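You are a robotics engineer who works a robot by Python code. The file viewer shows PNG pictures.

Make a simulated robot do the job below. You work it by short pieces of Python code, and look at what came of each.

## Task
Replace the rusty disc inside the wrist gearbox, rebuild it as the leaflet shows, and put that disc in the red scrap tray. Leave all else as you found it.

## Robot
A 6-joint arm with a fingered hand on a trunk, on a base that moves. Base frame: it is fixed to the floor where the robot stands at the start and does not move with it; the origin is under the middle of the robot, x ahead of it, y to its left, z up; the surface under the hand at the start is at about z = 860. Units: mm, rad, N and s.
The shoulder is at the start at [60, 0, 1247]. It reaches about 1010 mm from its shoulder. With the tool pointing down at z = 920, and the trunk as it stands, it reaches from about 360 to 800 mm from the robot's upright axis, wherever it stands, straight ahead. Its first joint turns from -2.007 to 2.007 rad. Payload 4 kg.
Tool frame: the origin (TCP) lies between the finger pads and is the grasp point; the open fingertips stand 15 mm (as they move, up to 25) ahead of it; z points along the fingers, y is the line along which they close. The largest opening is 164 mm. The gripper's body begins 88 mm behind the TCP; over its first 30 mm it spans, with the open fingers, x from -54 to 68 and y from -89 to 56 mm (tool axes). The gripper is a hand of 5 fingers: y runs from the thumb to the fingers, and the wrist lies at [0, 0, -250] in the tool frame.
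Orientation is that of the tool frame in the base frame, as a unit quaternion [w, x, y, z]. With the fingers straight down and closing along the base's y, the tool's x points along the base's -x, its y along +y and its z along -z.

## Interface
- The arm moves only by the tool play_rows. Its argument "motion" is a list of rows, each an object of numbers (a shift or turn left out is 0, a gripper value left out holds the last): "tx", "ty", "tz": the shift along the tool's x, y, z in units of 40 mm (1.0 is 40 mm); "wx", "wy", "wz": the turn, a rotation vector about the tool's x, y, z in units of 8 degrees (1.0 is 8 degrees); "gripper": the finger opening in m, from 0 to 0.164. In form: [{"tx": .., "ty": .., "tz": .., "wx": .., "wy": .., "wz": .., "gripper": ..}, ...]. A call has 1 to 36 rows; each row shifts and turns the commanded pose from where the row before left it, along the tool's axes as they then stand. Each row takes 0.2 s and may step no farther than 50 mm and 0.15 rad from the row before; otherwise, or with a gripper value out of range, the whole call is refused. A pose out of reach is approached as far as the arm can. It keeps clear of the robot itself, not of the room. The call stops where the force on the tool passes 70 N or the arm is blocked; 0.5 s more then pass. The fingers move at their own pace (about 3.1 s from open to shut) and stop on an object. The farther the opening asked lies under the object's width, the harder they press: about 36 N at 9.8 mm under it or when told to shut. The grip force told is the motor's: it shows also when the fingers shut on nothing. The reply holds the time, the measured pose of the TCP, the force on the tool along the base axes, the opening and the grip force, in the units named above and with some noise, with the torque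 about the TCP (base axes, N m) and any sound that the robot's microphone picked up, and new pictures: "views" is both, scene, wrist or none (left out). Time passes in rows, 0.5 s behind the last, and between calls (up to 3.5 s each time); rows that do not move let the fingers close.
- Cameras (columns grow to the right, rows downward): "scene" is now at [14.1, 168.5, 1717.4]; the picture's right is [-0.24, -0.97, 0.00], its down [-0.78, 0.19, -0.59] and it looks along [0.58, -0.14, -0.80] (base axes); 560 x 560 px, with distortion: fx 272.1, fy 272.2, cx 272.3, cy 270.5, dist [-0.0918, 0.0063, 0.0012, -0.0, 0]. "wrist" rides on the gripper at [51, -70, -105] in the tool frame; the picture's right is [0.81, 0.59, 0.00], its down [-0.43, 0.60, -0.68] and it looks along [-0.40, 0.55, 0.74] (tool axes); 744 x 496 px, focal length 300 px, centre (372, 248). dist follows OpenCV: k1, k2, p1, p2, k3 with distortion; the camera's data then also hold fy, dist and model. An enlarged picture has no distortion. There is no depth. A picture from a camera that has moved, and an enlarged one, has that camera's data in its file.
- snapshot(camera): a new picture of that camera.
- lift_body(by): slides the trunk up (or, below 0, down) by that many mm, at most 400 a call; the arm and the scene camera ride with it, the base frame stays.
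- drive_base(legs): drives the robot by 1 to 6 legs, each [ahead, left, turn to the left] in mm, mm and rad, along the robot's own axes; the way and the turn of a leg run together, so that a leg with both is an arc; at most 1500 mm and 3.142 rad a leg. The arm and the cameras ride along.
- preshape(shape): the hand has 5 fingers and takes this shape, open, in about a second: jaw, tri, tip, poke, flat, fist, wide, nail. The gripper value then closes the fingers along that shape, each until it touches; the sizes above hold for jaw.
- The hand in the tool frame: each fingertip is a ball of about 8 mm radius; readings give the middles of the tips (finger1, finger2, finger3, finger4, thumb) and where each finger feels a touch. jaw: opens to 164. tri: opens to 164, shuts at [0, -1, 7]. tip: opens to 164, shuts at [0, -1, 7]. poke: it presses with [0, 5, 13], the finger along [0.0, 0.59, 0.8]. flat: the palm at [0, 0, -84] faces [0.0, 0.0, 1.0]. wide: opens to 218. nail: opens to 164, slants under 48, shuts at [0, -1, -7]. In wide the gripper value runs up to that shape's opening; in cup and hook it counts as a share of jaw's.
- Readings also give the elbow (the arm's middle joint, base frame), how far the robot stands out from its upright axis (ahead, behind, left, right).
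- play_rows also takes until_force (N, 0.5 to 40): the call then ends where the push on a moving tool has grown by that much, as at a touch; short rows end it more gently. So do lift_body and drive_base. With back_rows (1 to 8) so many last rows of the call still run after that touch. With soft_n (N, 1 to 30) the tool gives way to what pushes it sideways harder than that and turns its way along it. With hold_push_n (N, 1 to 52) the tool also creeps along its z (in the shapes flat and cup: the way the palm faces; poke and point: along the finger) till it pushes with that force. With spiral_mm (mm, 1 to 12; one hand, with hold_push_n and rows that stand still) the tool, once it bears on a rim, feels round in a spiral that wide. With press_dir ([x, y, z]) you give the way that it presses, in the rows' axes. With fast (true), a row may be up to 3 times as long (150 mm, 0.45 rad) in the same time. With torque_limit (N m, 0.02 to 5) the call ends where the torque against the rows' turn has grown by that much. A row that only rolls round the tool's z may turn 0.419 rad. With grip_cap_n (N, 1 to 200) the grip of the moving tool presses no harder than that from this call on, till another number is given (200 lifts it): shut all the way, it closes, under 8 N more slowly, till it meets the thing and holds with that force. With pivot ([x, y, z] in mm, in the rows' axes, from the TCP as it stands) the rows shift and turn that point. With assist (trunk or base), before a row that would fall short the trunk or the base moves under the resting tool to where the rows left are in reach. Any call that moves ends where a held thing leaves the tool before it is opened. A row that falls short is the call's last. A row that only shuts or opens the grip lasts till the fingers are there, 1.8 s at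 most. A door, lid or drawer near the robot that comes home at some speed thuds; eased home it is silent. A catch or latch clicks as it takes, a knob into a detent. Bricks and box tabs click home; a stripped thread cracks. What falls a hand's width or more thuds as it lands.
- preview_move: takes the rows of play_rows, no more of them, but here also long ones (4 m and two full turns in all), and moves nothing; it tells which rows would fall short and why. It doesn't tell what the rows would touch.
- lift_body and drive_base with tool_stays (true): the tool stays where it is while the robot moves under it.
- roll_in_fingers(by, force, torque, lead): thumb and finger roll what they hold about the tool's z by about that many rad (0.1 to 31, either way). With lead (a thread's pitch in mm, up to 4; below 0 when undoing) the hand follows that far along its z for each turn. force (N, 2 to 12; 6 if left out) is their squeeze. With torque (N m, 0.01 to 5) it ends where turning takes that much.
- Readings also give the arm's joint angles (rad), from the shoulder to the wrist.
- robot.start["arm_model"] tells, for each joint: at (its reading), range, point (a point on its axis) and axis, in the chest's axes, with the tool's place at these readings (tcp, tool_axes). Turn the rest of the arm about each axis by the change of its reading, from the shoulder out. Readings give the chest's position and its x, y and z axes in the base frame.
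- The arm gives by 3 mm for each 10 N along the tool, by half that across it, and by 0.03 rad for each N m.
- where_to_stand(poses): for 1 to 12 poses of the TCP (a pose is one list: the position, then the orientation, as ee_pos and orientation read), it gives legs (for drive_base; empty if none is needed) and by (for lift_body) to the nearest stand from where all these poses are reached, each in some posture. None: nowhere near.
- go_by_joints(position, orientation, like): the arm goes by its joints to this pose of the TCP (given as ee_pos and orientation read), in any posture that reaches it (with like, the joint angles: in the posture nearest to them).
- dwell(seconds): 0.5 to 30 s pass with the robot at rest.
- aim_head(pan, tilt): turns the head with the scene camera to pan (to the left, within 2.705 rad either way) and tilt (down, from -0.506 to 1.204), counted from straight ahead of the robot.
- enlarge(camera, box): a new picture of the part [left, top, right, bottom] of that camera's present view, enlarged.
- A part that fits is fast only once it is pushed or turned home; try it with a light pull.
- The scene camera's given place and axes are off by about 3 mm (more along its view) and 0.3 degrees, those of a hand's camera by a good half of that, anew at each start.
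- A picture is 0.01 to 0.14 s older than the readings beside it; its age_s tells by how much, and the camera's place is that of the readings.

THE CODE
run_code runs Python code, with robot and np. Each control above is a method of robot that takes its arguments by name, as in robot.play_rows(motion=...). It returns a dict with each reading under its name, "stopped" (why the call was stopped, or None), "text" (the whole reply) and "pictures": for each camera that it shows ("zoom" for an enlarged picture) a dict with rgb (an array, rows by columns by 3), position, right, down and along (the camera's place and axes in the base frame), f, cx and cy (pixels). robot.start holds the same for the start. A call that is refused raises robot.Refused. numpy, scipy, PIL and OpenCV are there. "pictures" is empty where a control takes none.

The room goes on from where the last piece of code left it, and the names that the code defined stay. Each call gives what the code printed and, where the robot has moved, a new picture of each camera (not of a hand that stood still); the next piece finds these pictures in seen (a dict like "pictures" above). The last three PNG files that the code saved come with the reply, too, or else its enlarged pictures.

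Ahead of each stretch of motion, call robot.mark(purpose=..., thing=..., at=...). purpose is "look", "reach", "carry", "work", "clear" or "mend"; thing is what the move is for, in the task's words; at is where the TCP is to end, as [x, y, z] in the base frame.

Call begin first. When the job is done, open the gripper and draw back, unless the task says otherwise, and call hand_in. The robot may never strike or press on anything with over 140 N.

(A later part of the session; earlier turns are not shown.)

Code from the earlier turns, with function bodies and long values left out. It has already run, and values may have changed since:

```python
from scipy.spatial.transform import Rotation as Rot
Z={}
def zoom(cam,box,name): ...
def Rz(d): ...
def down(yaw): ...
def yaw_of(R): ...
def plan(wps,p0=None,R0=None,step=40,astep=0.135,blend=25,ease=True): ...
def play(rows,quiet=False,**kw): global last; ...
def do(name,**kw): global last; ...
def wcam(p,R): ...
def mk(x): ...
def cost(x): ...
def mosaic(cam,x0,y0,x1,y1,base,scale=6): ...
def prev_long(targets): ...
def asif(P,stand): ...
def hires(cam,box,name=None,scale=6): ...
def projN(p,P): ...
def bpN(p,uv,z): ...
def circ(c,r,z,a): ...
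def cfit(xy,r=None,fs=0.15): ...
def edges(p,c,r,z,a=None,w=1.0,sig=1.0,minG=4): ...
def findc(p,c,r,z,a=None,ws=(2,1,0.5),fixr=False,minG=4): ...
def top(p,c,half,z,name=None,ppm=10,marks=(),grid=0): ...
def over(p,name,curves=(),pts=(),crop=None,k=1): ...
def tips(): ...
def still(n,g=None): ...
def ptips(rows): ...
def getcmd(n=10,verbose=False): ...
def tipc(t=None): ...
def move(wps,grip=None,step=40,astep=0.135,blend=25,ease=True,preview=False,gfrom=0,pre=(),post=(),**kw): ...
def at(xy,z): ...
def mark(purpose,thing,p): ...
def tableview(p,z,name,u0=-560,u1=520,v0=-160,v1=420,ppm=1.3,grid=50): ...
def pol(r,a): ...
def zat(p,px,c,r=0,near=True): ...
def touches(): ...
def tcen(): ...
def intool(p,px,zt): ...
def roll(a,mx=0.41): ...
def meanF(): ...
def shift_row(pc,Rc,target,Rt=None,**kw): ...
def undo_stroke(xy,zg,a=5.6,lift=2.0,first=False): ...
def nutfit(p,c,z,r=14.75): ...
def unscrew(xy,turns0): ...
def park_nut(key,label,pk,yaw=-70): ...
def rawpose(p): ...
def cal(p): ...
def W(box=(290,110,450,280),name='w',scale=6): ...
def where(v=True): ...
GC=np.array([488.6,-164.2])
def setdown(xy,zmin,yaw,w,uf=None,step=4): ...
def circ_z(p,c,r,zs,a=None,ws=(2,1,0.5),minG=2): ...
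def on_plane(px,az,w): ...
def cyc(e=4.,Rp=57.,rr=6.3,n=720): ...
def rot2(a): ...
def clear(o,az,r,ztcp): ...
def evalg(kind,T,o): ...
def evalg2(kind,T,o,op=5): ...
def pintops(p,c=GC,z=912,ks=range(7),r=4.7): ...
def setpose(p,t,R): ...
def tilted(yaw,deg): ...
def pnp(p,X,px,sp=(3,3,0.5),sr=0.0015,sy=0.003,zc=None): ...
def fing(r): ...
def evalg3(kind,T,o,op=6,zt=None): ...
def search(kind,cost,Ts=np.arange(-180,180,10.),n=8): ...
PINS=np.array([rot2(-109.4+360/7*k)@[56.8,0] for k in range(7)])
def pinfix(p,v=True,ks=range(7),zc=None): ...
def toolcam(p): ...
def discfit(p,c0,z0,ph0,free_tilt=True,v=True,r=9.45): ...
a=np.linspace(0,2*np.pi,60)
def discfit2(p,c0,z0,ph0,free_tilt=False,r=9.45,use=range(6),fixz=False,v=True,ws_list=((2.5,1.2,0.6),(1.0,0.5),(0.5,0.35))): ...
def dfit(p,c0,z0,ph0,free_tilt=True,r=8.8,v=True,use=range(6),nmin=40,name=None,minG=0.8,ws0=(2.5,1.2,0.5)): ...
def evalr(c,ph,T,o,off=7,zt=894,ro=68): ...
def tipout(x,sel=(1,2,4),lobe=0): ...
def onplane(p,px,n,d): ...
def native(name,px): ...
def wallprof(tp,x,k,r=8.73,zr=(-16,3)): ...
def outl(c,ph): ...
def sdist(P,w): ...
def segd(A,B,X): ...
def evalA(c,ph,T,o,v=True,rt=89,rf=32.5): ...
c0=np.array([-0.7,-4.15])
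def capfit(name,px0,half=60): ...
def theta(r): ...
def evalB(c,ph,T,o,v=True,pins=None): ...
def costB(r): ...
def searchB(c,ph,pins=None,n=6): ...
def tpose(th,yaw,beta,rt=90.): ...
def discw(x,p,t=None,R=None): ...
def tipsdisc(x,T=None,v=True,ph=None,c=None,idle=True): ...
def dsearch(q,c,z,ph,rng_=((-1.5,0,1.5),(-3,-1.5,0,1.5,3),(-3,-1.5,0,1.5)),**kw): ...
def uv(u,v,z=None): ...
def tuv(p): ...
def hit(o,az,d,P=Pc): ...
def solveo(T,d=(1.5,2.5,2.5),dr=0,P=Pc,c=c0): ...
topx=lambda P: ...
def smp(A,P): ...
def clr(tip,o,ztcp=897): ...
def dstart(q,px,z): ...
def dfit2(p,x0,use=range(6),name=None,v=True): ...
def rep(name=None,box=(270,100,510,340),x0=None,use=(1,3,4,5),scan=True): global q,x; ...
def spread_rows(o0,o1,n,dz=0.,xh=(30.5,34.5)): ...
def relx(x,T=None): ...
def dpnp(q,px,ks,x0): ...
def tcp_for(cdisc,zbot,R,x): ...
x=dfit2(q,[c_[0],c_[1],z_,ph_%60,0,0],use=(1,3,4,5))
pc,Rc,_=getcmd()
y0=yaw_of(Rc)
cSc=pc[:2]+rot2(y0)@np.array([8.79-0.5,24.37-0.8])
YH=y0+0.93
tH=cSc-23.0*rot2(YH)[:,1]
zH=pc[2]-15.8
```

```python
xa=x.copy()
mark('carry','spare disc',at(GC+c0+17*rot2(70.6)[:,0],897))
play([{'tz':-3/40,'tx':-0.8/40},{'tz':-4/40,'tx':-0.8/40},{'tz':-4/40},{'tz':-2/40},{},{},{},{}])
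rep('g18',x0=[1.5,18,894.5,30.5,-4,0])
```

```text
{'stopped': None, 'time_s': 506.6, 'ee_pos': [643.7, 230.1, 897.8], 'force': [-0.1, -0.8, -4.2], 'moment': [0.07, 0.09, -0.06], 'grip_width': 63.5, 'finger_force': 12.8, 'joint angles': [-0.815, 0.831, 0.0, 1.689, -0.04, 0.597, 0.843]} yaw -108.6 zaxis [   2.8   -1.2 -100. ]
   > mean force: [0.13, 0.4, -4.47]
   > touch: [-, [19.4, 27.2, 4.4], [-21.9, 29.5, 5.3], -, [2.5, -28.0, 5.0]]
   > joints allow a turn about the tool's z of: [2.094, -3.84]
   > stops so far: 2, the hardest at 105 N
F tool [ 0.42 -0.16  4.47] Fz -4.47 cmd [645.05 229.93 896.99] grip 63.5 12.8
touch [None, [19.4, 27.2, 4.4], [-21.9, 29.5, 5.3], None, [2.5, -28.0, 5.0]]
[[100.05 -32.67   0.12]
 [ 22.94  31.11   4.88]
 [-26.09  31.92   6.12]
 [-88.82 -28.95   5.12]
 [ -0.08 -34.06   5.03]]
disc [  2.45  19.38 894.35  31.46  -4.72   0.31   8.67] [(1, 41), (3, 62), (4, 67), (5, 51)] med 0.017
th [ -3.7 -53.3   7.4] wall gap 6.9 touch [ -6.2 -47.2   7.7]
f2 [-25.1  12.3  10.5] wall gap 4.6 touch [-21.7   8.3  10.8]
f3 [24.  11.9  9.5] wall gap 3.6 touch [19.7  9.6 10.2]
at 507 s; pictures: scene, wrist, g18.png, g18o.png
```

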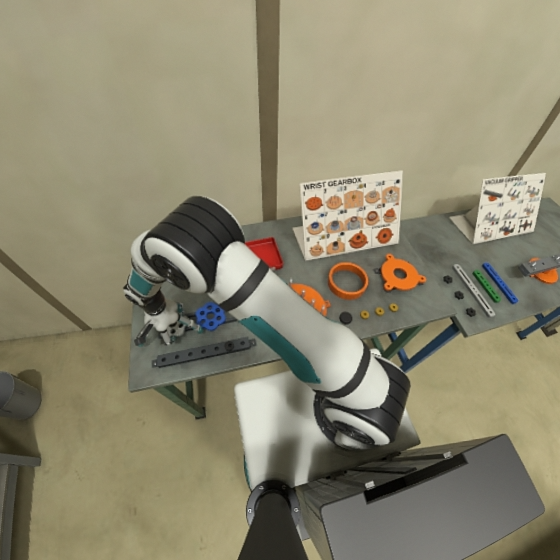

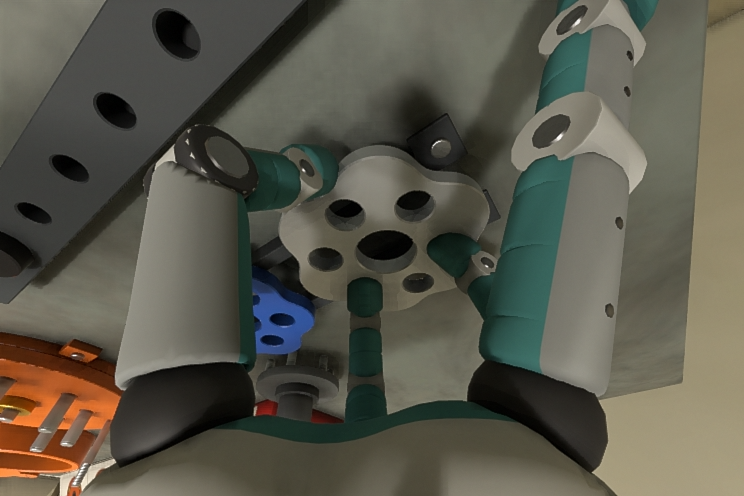

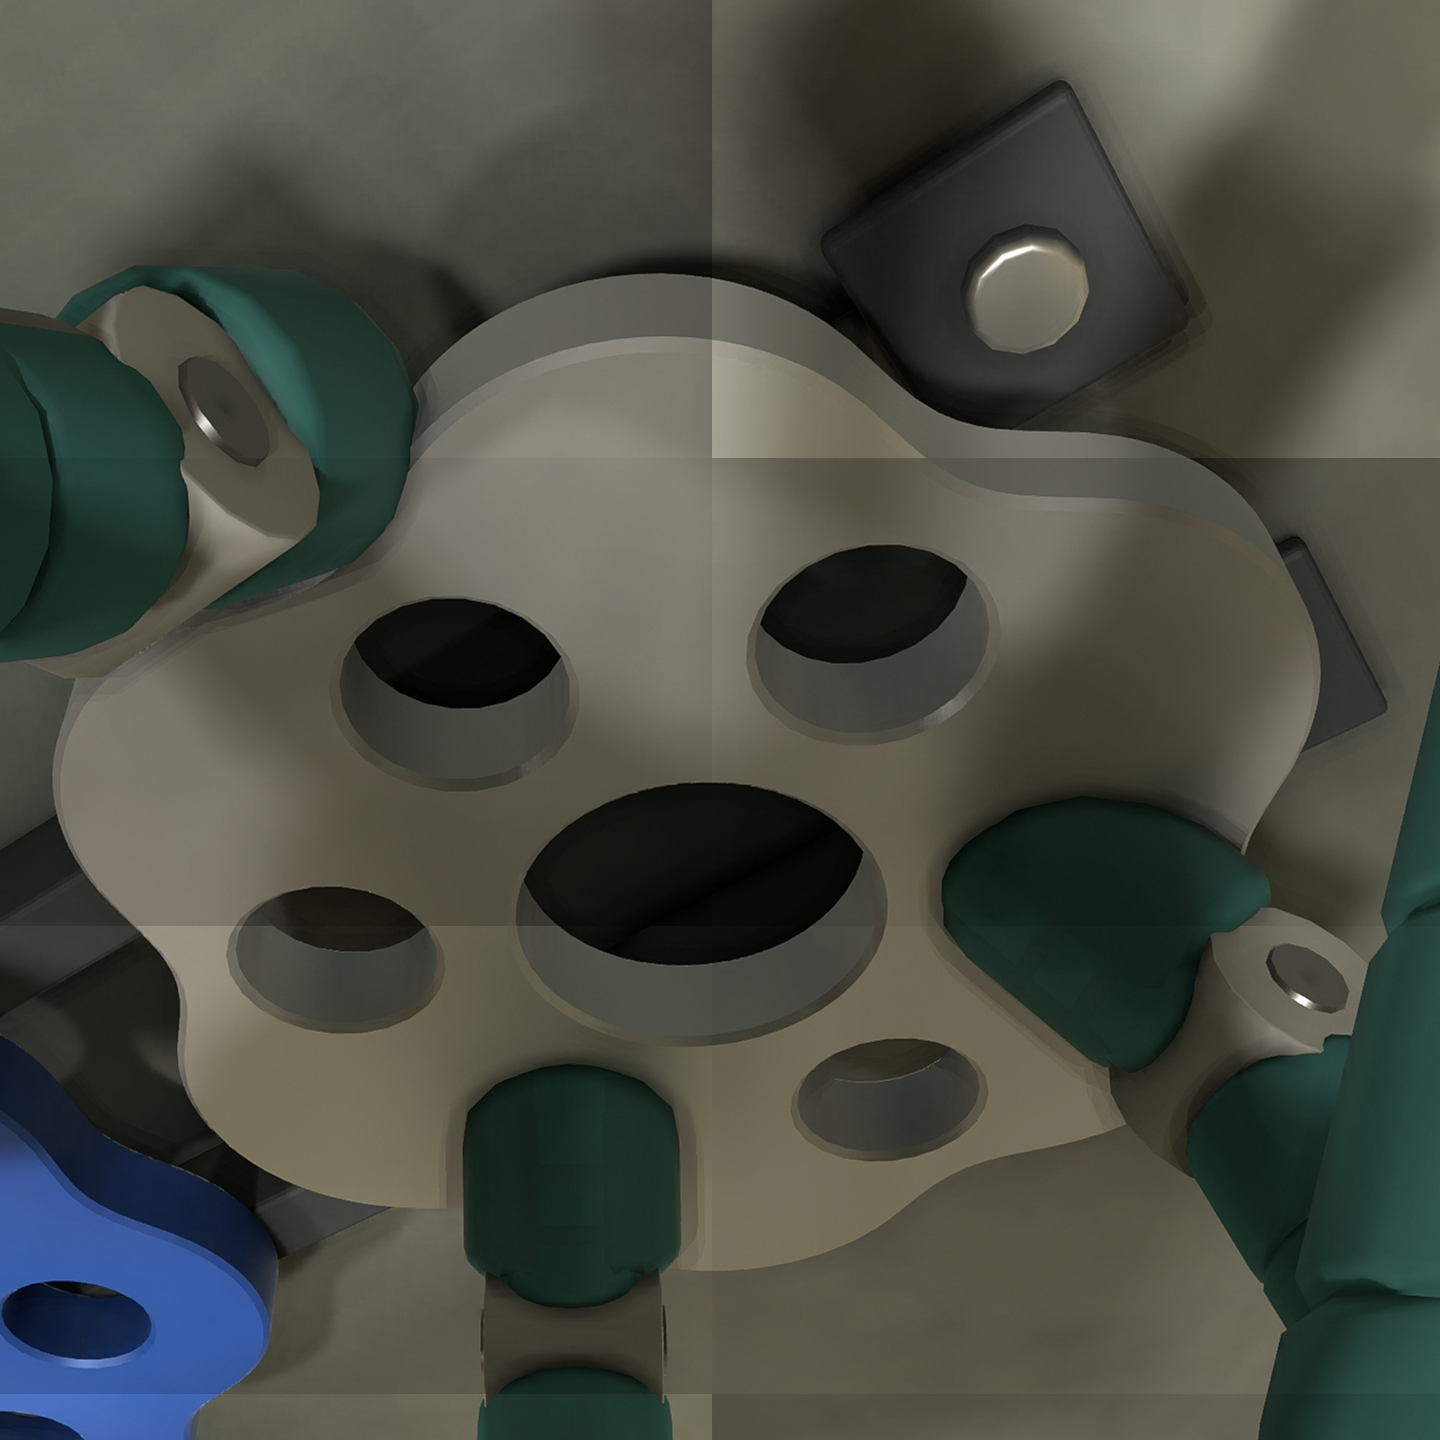

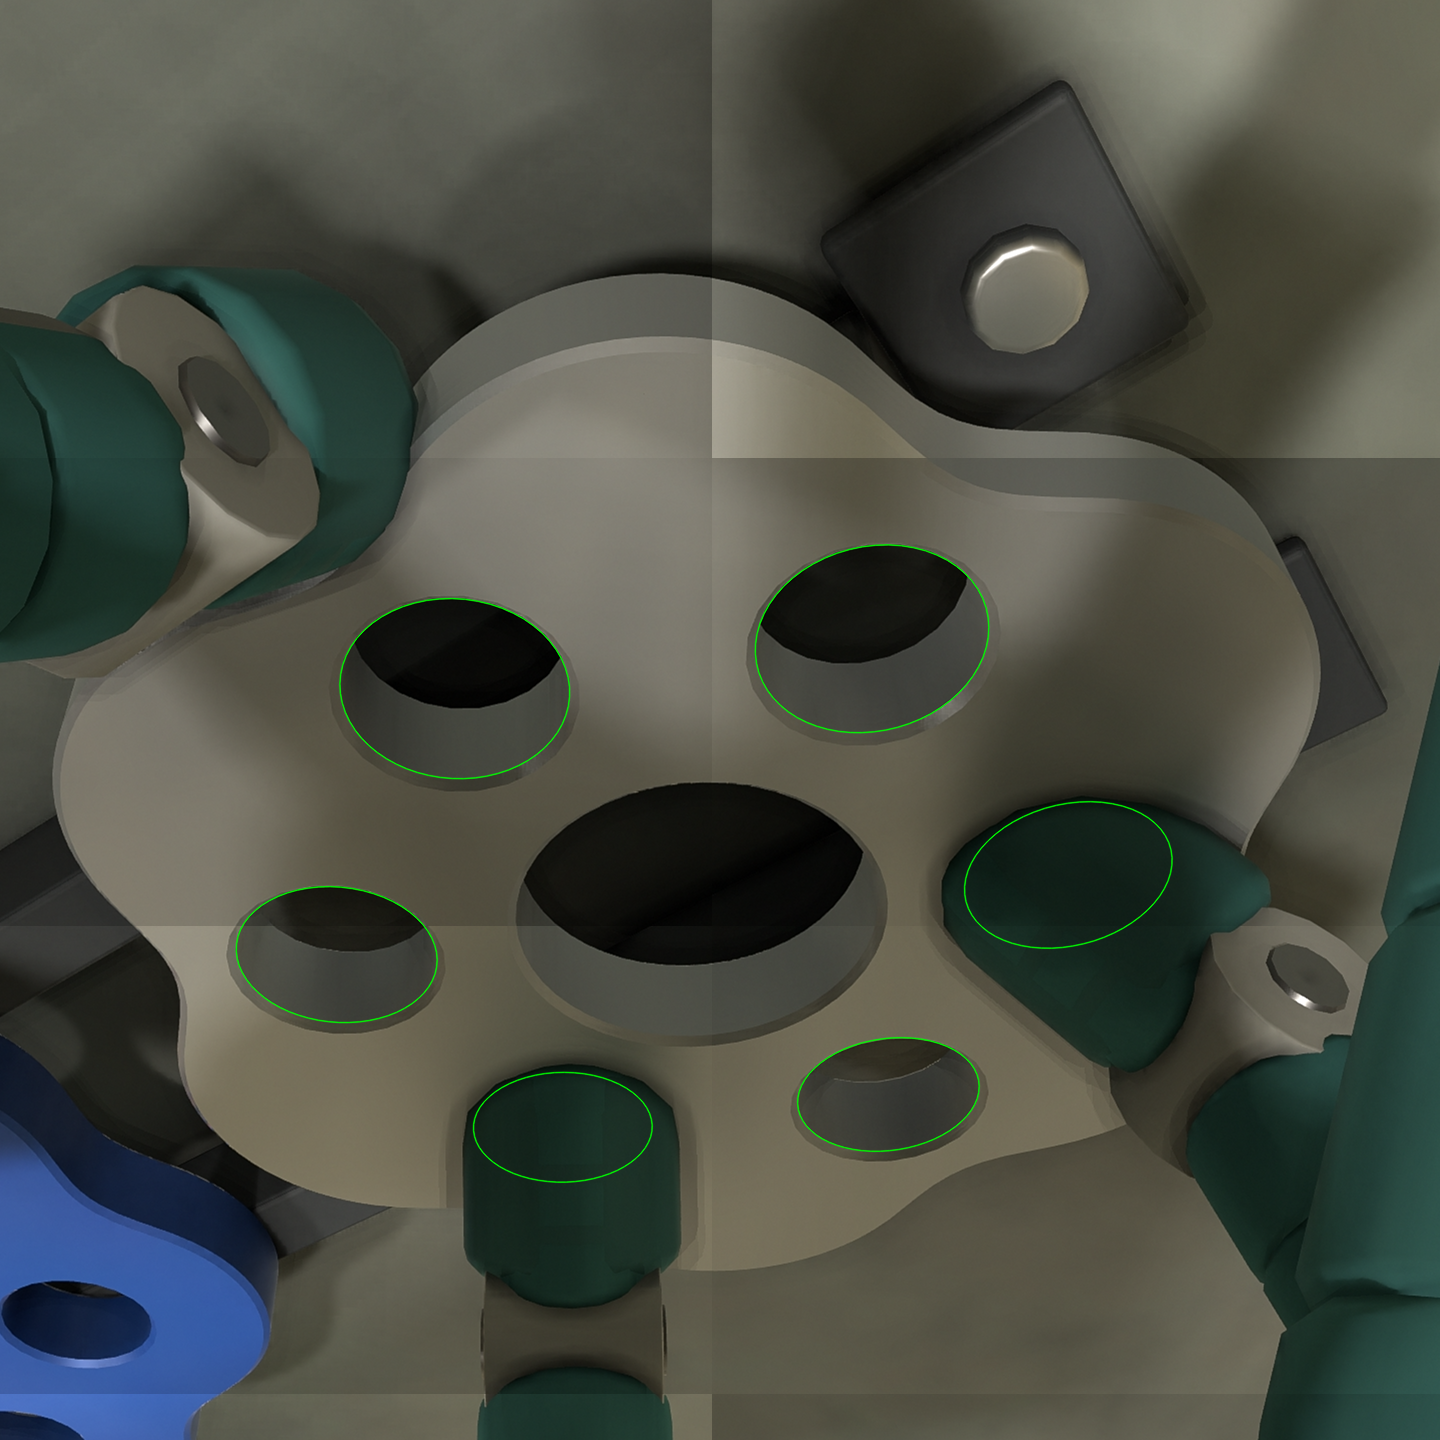

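```python
xa=x.copy()
do('dwell',seconds=2)
rep('g19',scan=False);print(x-xa)
```

```text
{'stopped': None, 'time_s': 508.6, 'ee_pos': [643.7, 230.1, 897.7], 'force': [0.8, -0.6, -3.8], 'moment': [0.05, 0.05, 0.01], 'grip_width': 63.3, 'finger_force': 13.1, 'joint angles': [-0.815, 0.833, 0.0, 1.689, -0.04, 0.597, 0.843]} yaw -108.6 zaxis [   2.8   -1.2 -100. ]
   > mean force: [0.08, -0.04, -4.34]
   > touch: [-, [19.0, 26.7, 4.5], [-21.9, 29.3, 5.6], -, [2.0, -28.5, 5.6]]
   > stops so far: 2, the hardest at 105 N
F tool [-0.01 -0.07  4.34] Fz -4.34 cmd [645.08 229.96 897.19] grip 63.3 13.1
touch [None, [19.0, 26.7, 4.5], [-21.9, 29.3, 5.6], None, [2.0, -28.5, 5.6]]
[[100.02 -32.87   0.19]
 [ 23.07  31.02   6.11]
 [-26.9   32.03   6.23]
 [-88.96 -28.93   5.24]
 [ -0.14 -34.03   5.07]]
disc [  2.8   19.3  894.19  30.53  -4.76   0.26   8.67] [(1, 41), (3, 61), (4, 68), (5, 51)] med 0.019
th [ -3.1 -53.3   7.5] wall gap 6.9 touch [ -5.2 -47.7   7.2]
f2 [-25.8  12.    9.5] wall gap 4.6 touch [-21.7   7.5  10.9]
f3 [24.2 12.5  9.5] wall gap 4.2 touch [19.2  9.8 10. ]
[ 0.35 -0.08 -0.17 -0.93 -0.03 -0.05  0.  ]
at 509 s; pictures: scene, wrist, g19.png, g19o.png
```

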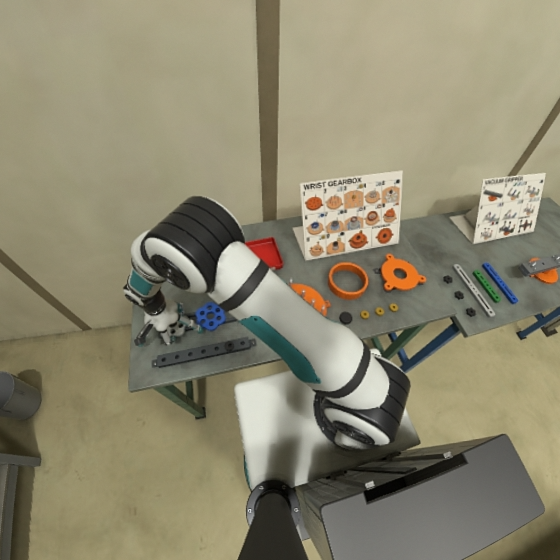

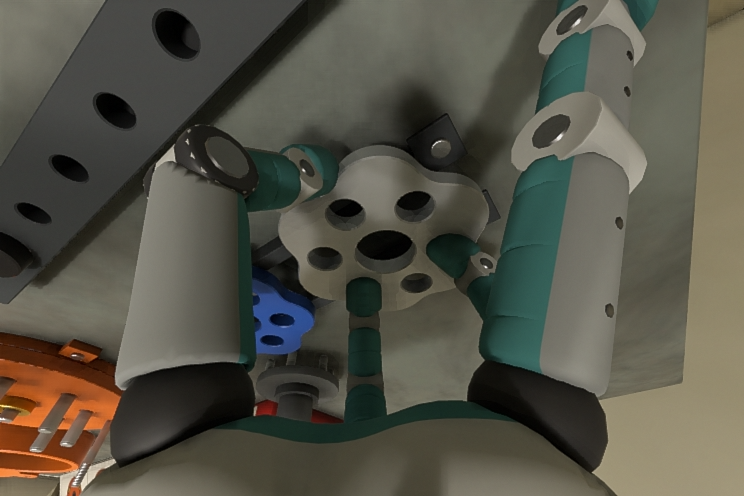

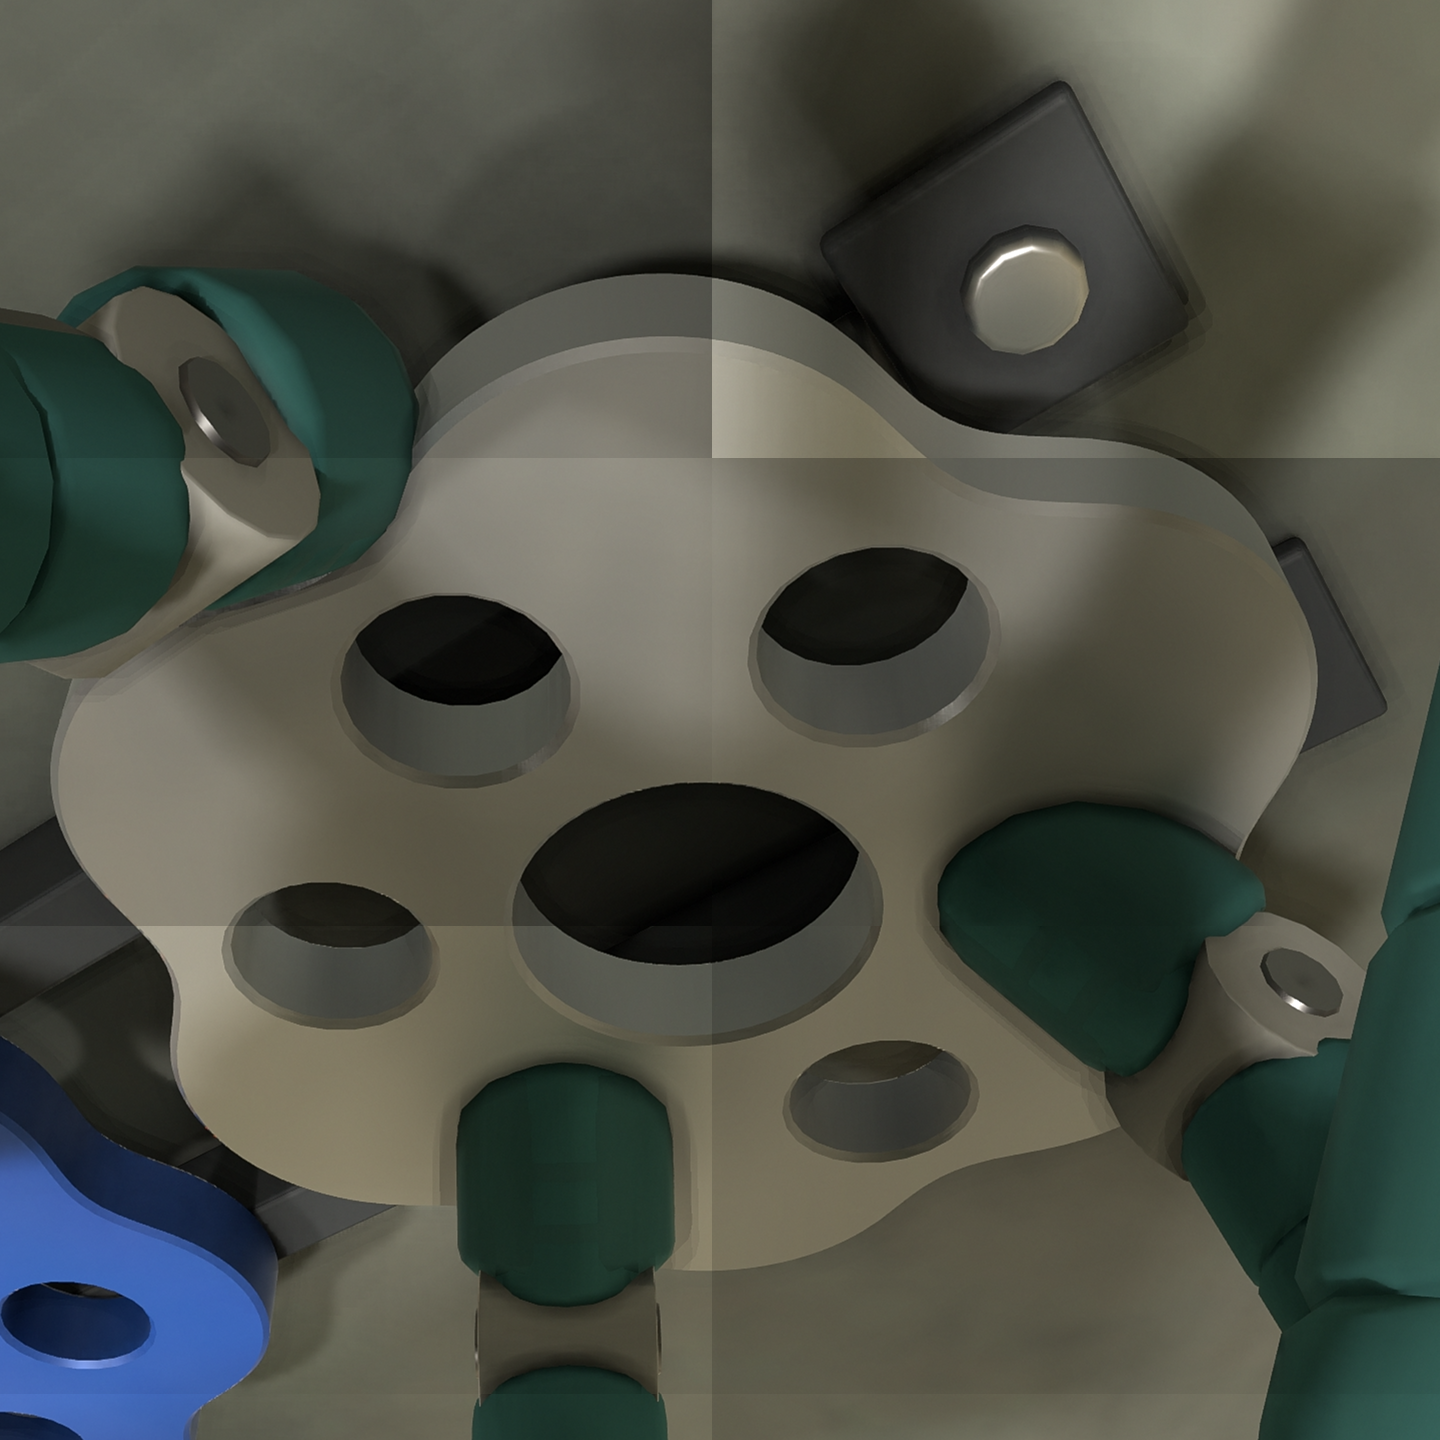

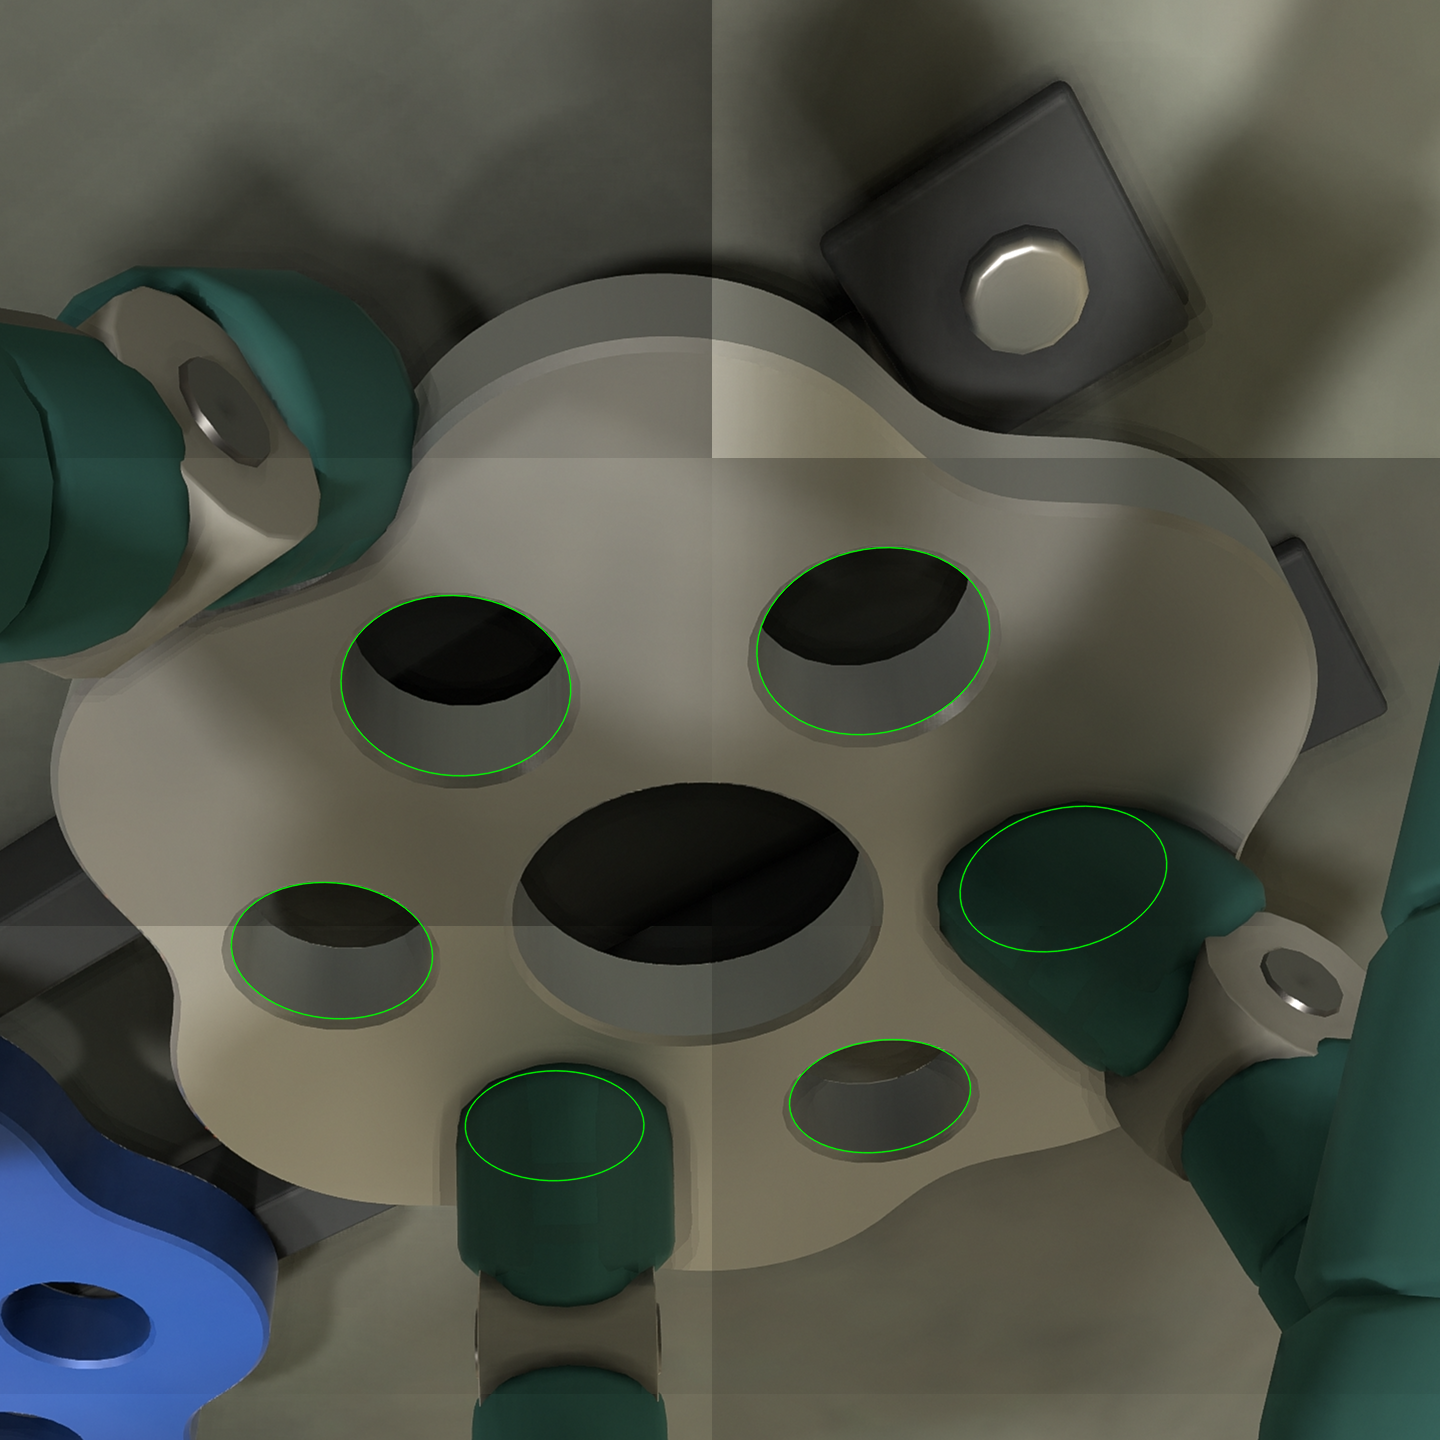

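```python
def pose_for(x,cdisc,zedge,az_hole,yaw_near,bias=(-0.5,-0.8,1.0),sagx=0.0):
    """tool pose that puts the held disc level, its centre over cdisc, holes at az_hole (mod 60)"""
    Rr=Rot.from_rotvec([(x[4]+sagx)/100,x[5]/100,0]).as_matrix()
    yaw=az_hole-x[3];yaw+=60*np.round((yaw_near-yaw)/60)
    M=Rz(yaw)@Rr.T;R=M@down(0)
    d=M@(x[:3]+np.array(bias)-[0,0,900])
    return np.r_[cdisc,zedge]-d,R
tG,RG=pose_for(x,GC+c0,918+9.27,-169.4,-200,sagx=-0.4)
print(tG,yaw_of(RG),RG[:,2])
pc,Rc,_=getcmd()
Rm=Rot.from_matrix([Rc,RG]);from scipy.spatial.transform import Slerp
sl=Slerp([0,1],Rm)
wps=[(at(pc[:2]+[-3,-12],925),sl(0.06).as_matrix()),(at(uv(230,25),980),sl(0.55).as_matrix()),(at(tG[:2],980),RG),(tG,RG)]
move(wps,preview=True,step=32,blend=18)
mark('carry','spare disc',at(tG[:2],896))
move(wps,step=32,blend=18,post=[{}])
xa=x.copy()
rep('g20',scan=False);print(x-xa)
t,R,pc,Rc=where()
p=W((200,60,560,400),'g21',4)
```

```text
[ 496.46 -151.53  931.12] 160.0761354993492 [-0.02 -0.05 -1.  ]
16 every row is in reach
fingertips at the last pose, as now bent (base frame): [[602.0, -155.0, 928.0], [508.0, -189.0, 926.0], [460.0, -173.0, 926.0], [423.0, -95.0, 924.0], [508.0, -120.0, 924.0]]
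{'stopped': 'stopped in row 17: the held thing left the tool; the commanded pose is now the measured one', 'time_s': 512.6, 'ee_pos': [497.9, -150.8, 933.9], 'force': [-0.1, -0.6, -0.1], 'moment': [-0.01, 0.02, -0.01], 'grip_width': 46.6, 'finger_force': 12.7, 'joint angles': [-0.026, 0.457, 0.0, 2.314, -0.141, 0.377, 1.747]} yaw 160.1 zaxis [ -2.   -4.7 -99.9]
   > joints allow a turn about the tool's z of: [1.222, -4.712]
   > stops so far: 2, the hardest at 105 N
   > stopped in row 17: the held thing left the tool; the commanded pose is now the measured one
F tool [0.11 0.59 0.13] Fz -0.1 cmd [ 497.24 -150.45  932.3 ] grip 46.6 12.7
touch [None, None, None, None, None]
[[ 110.92  -35.85   -8.95]
 [  17.81   24.23    6.22]
 [ -18.02   25.23    6.23]
 [-111.14  -35.82   -8.82]
 [  -0.17  -28.8     6.11]]
disc [  2.46  18.54 895.17  29.81  -4.59   0.31   8.67] [(1, 20), (3, 30), (4, 18), (5, 7)] med 0.124
th [ -2.1 -47.2   5.8] wall gap 0.8 
f2 [-20.3   5.7   8.1] wall gap -3.6 
f3 [15.5  6.8  8.2] wall gap -6.1 
[-0.35 -0.76  0.99 -0.72  0.16  0.05  0.  ]
true [ 496.26 -150.85  934.09] yaw 160.04 tilt [-1.74 -5.07] | cmd [ 497.19 -150.5   932.23] yaw 159.97 | true-cmd [-0.93 -0.35  1.85]
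at 513 s; pictures: scene, wrist, g20.png, g20o.png, g21.png
```

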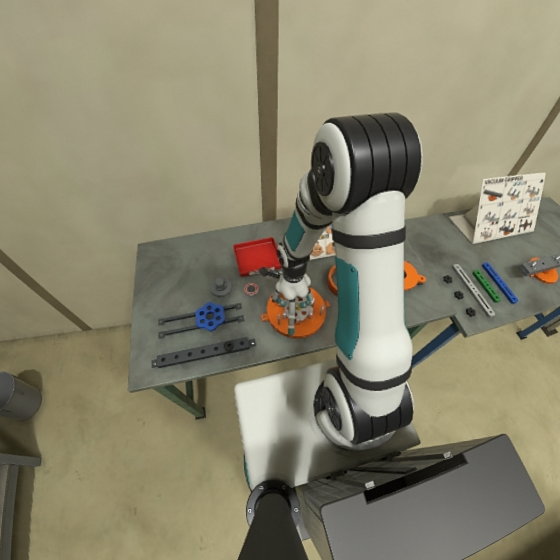

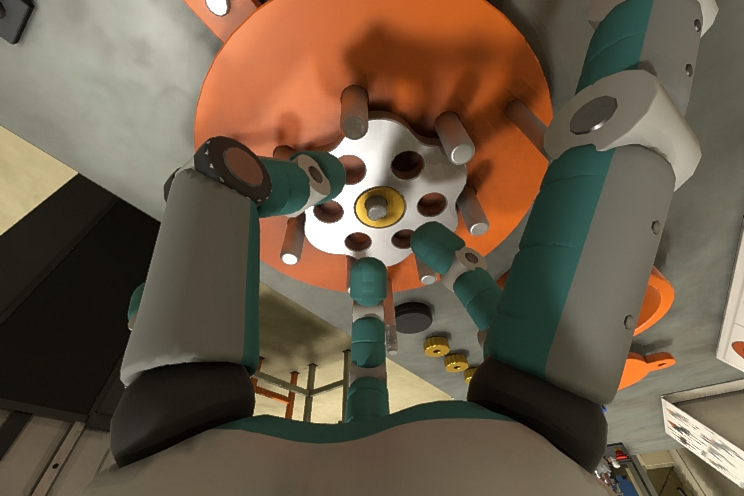

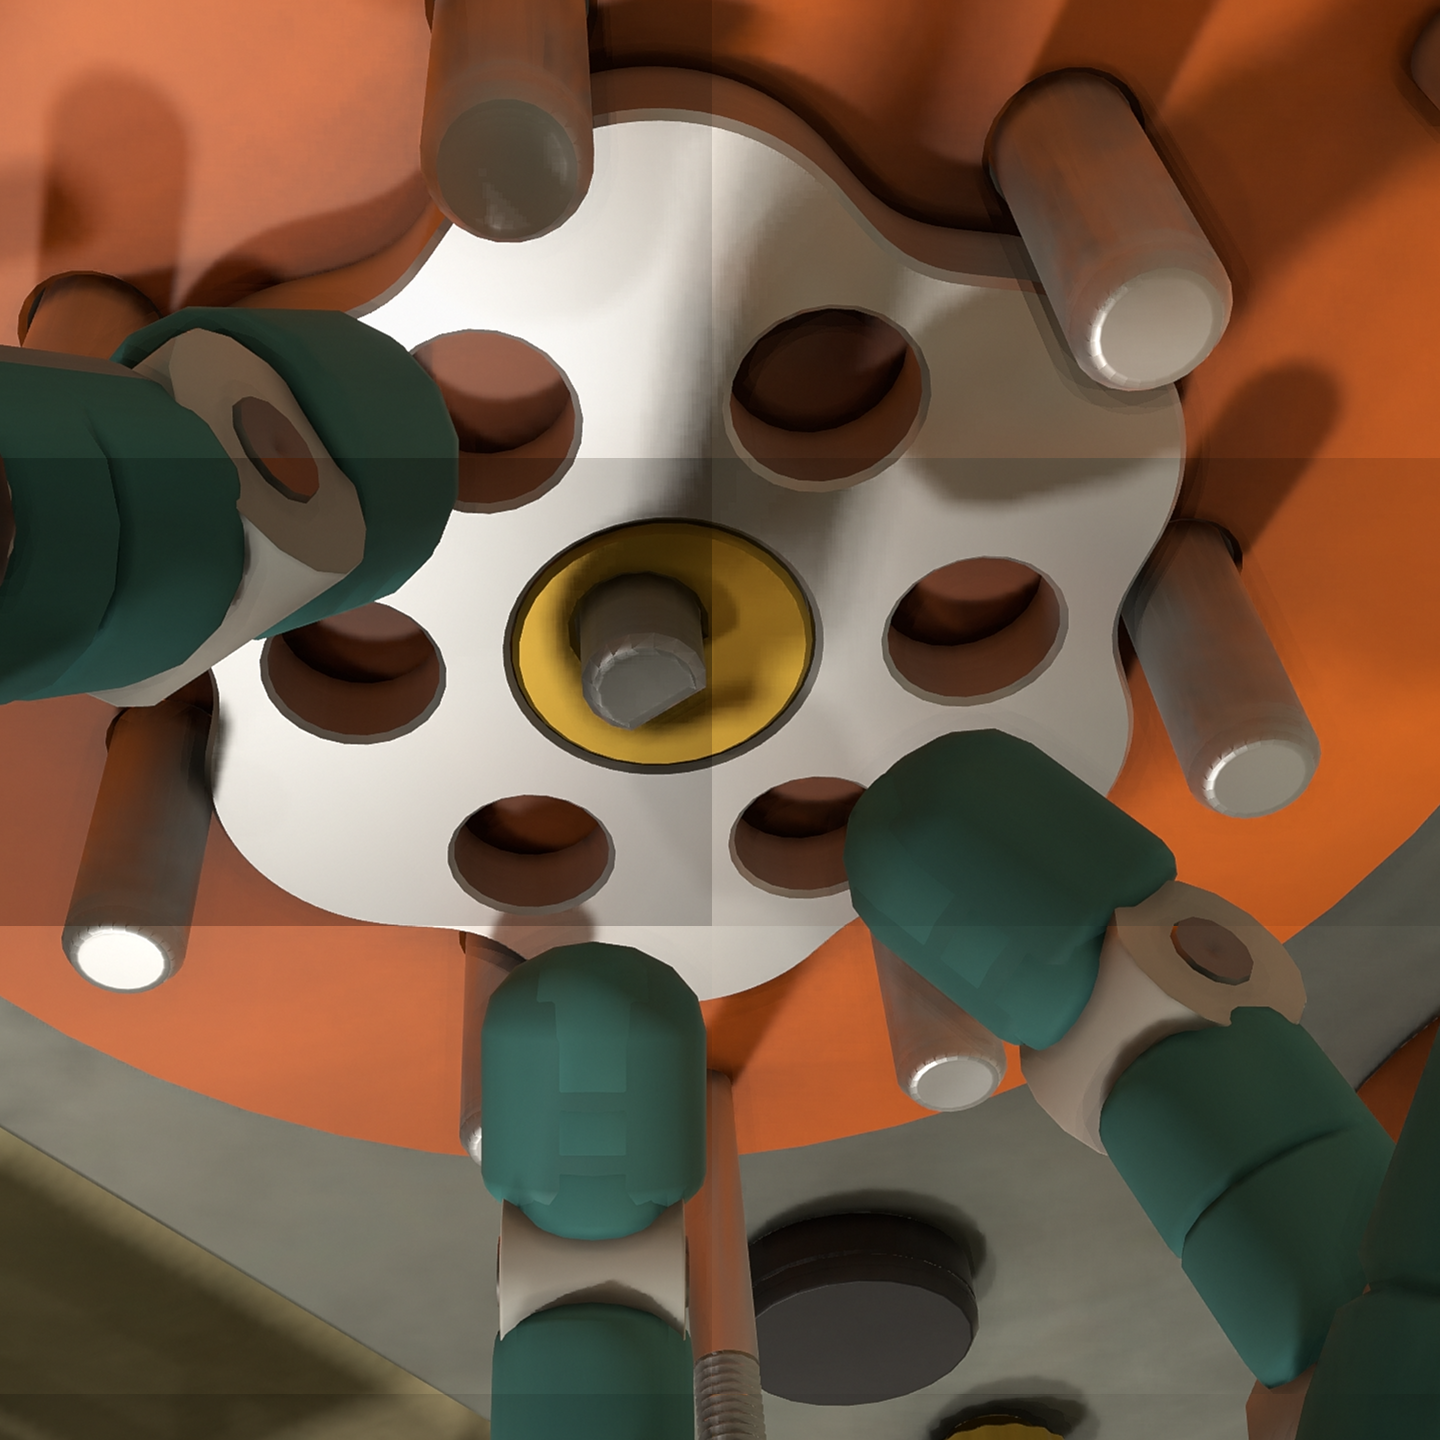

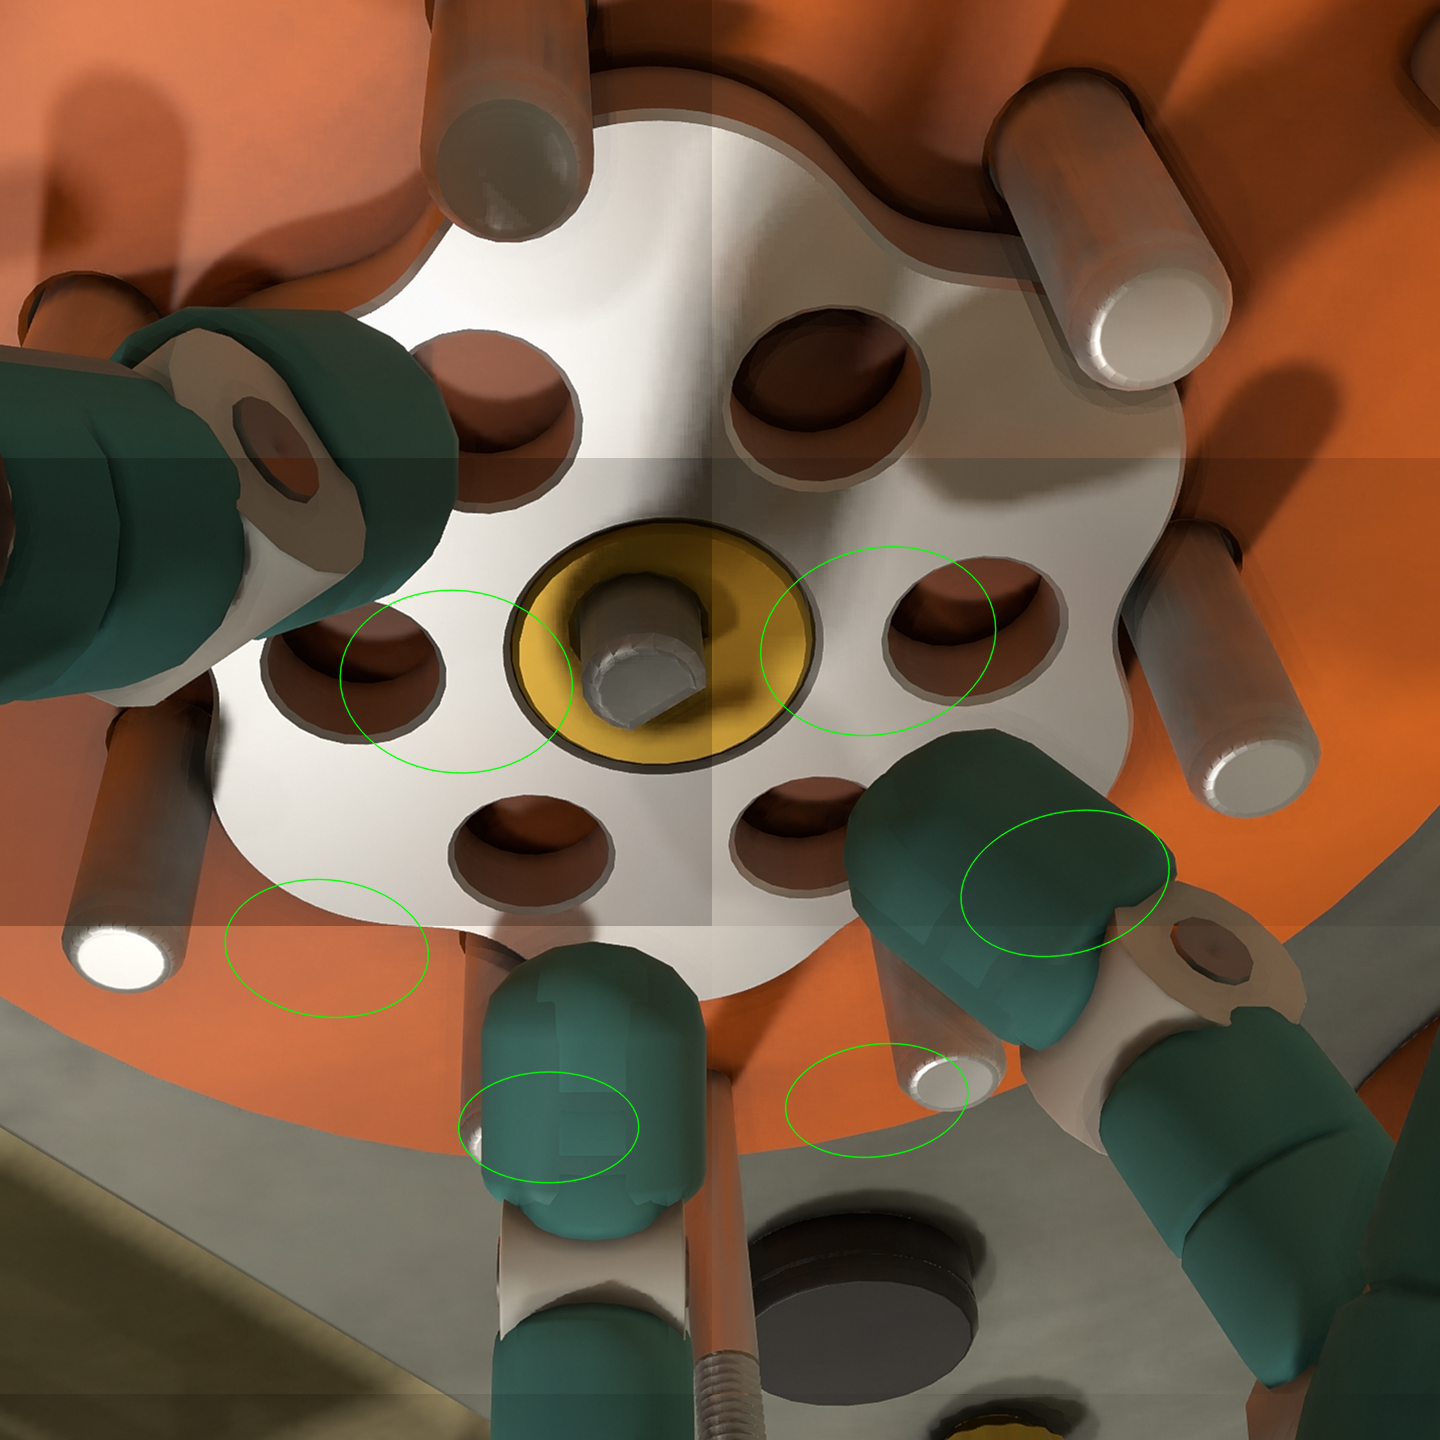

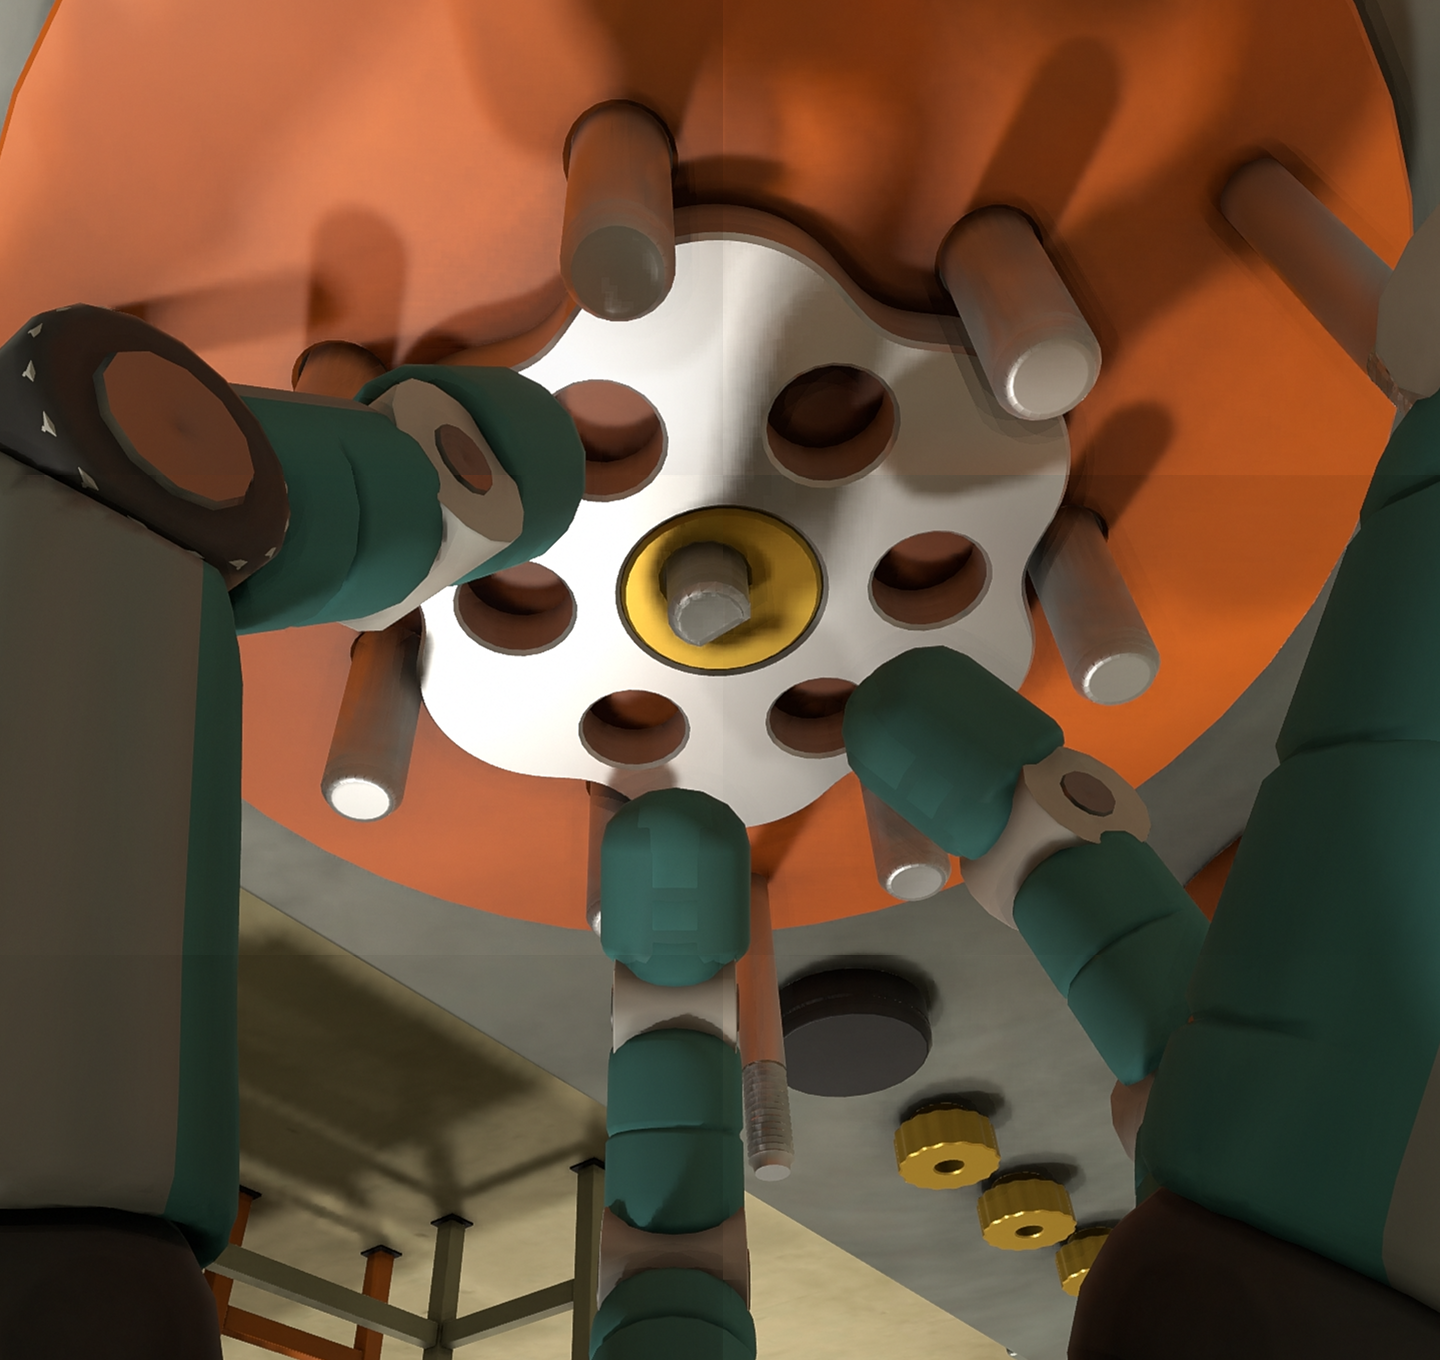

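```python
p=Z['g20'];q=toolcam(p)
c_,z_,ph_=dstart(q,[(478,420),(827,396),(975,628),(812,836),(531,852),(353,670)],856)
x=dfit2(q,[c_[0],c_[1],z_,ph_%60,-5,0],name='g20o')
t,R=p['true'];cw,nw=discw(x,q,t,R);print('disc rel GC',cw[:2]-GC,cw[2],nw,'hole az',(x[3]+yaw_of(R)+169.4+30)%60-30-169.4)
p2=Z['g21']
cur=[]
for k in range(7):
    for z_,r_ in ((881.2,6.3),(912.8,5.0)):
        cur.append(np.c_[GC+PINS[k]+r_*np.c_[np.cos(a),np.sin(a)],0*a+z_])
over(p2,'g21o',curves=cur)
p3=W((345,175,415,240),'g22',12) if False else None
pz=zoom('wrist',(345,175,415,240),'g22')
```

```text
disc [  3.86  17.64 855.36  27.13  -5.39  -0.32   8.67] [(0, 55), (1, 38), (2, 61), (3, 72), (4, 45), (5, 59)] med 0.028
disc rel GC [-2.75 -4.15] 890.4556902594279 [ 0. -0.  1.] hole az -172.82210780569315
at 513 s; pictures: g20o.png, g21o.png, g22.png
```

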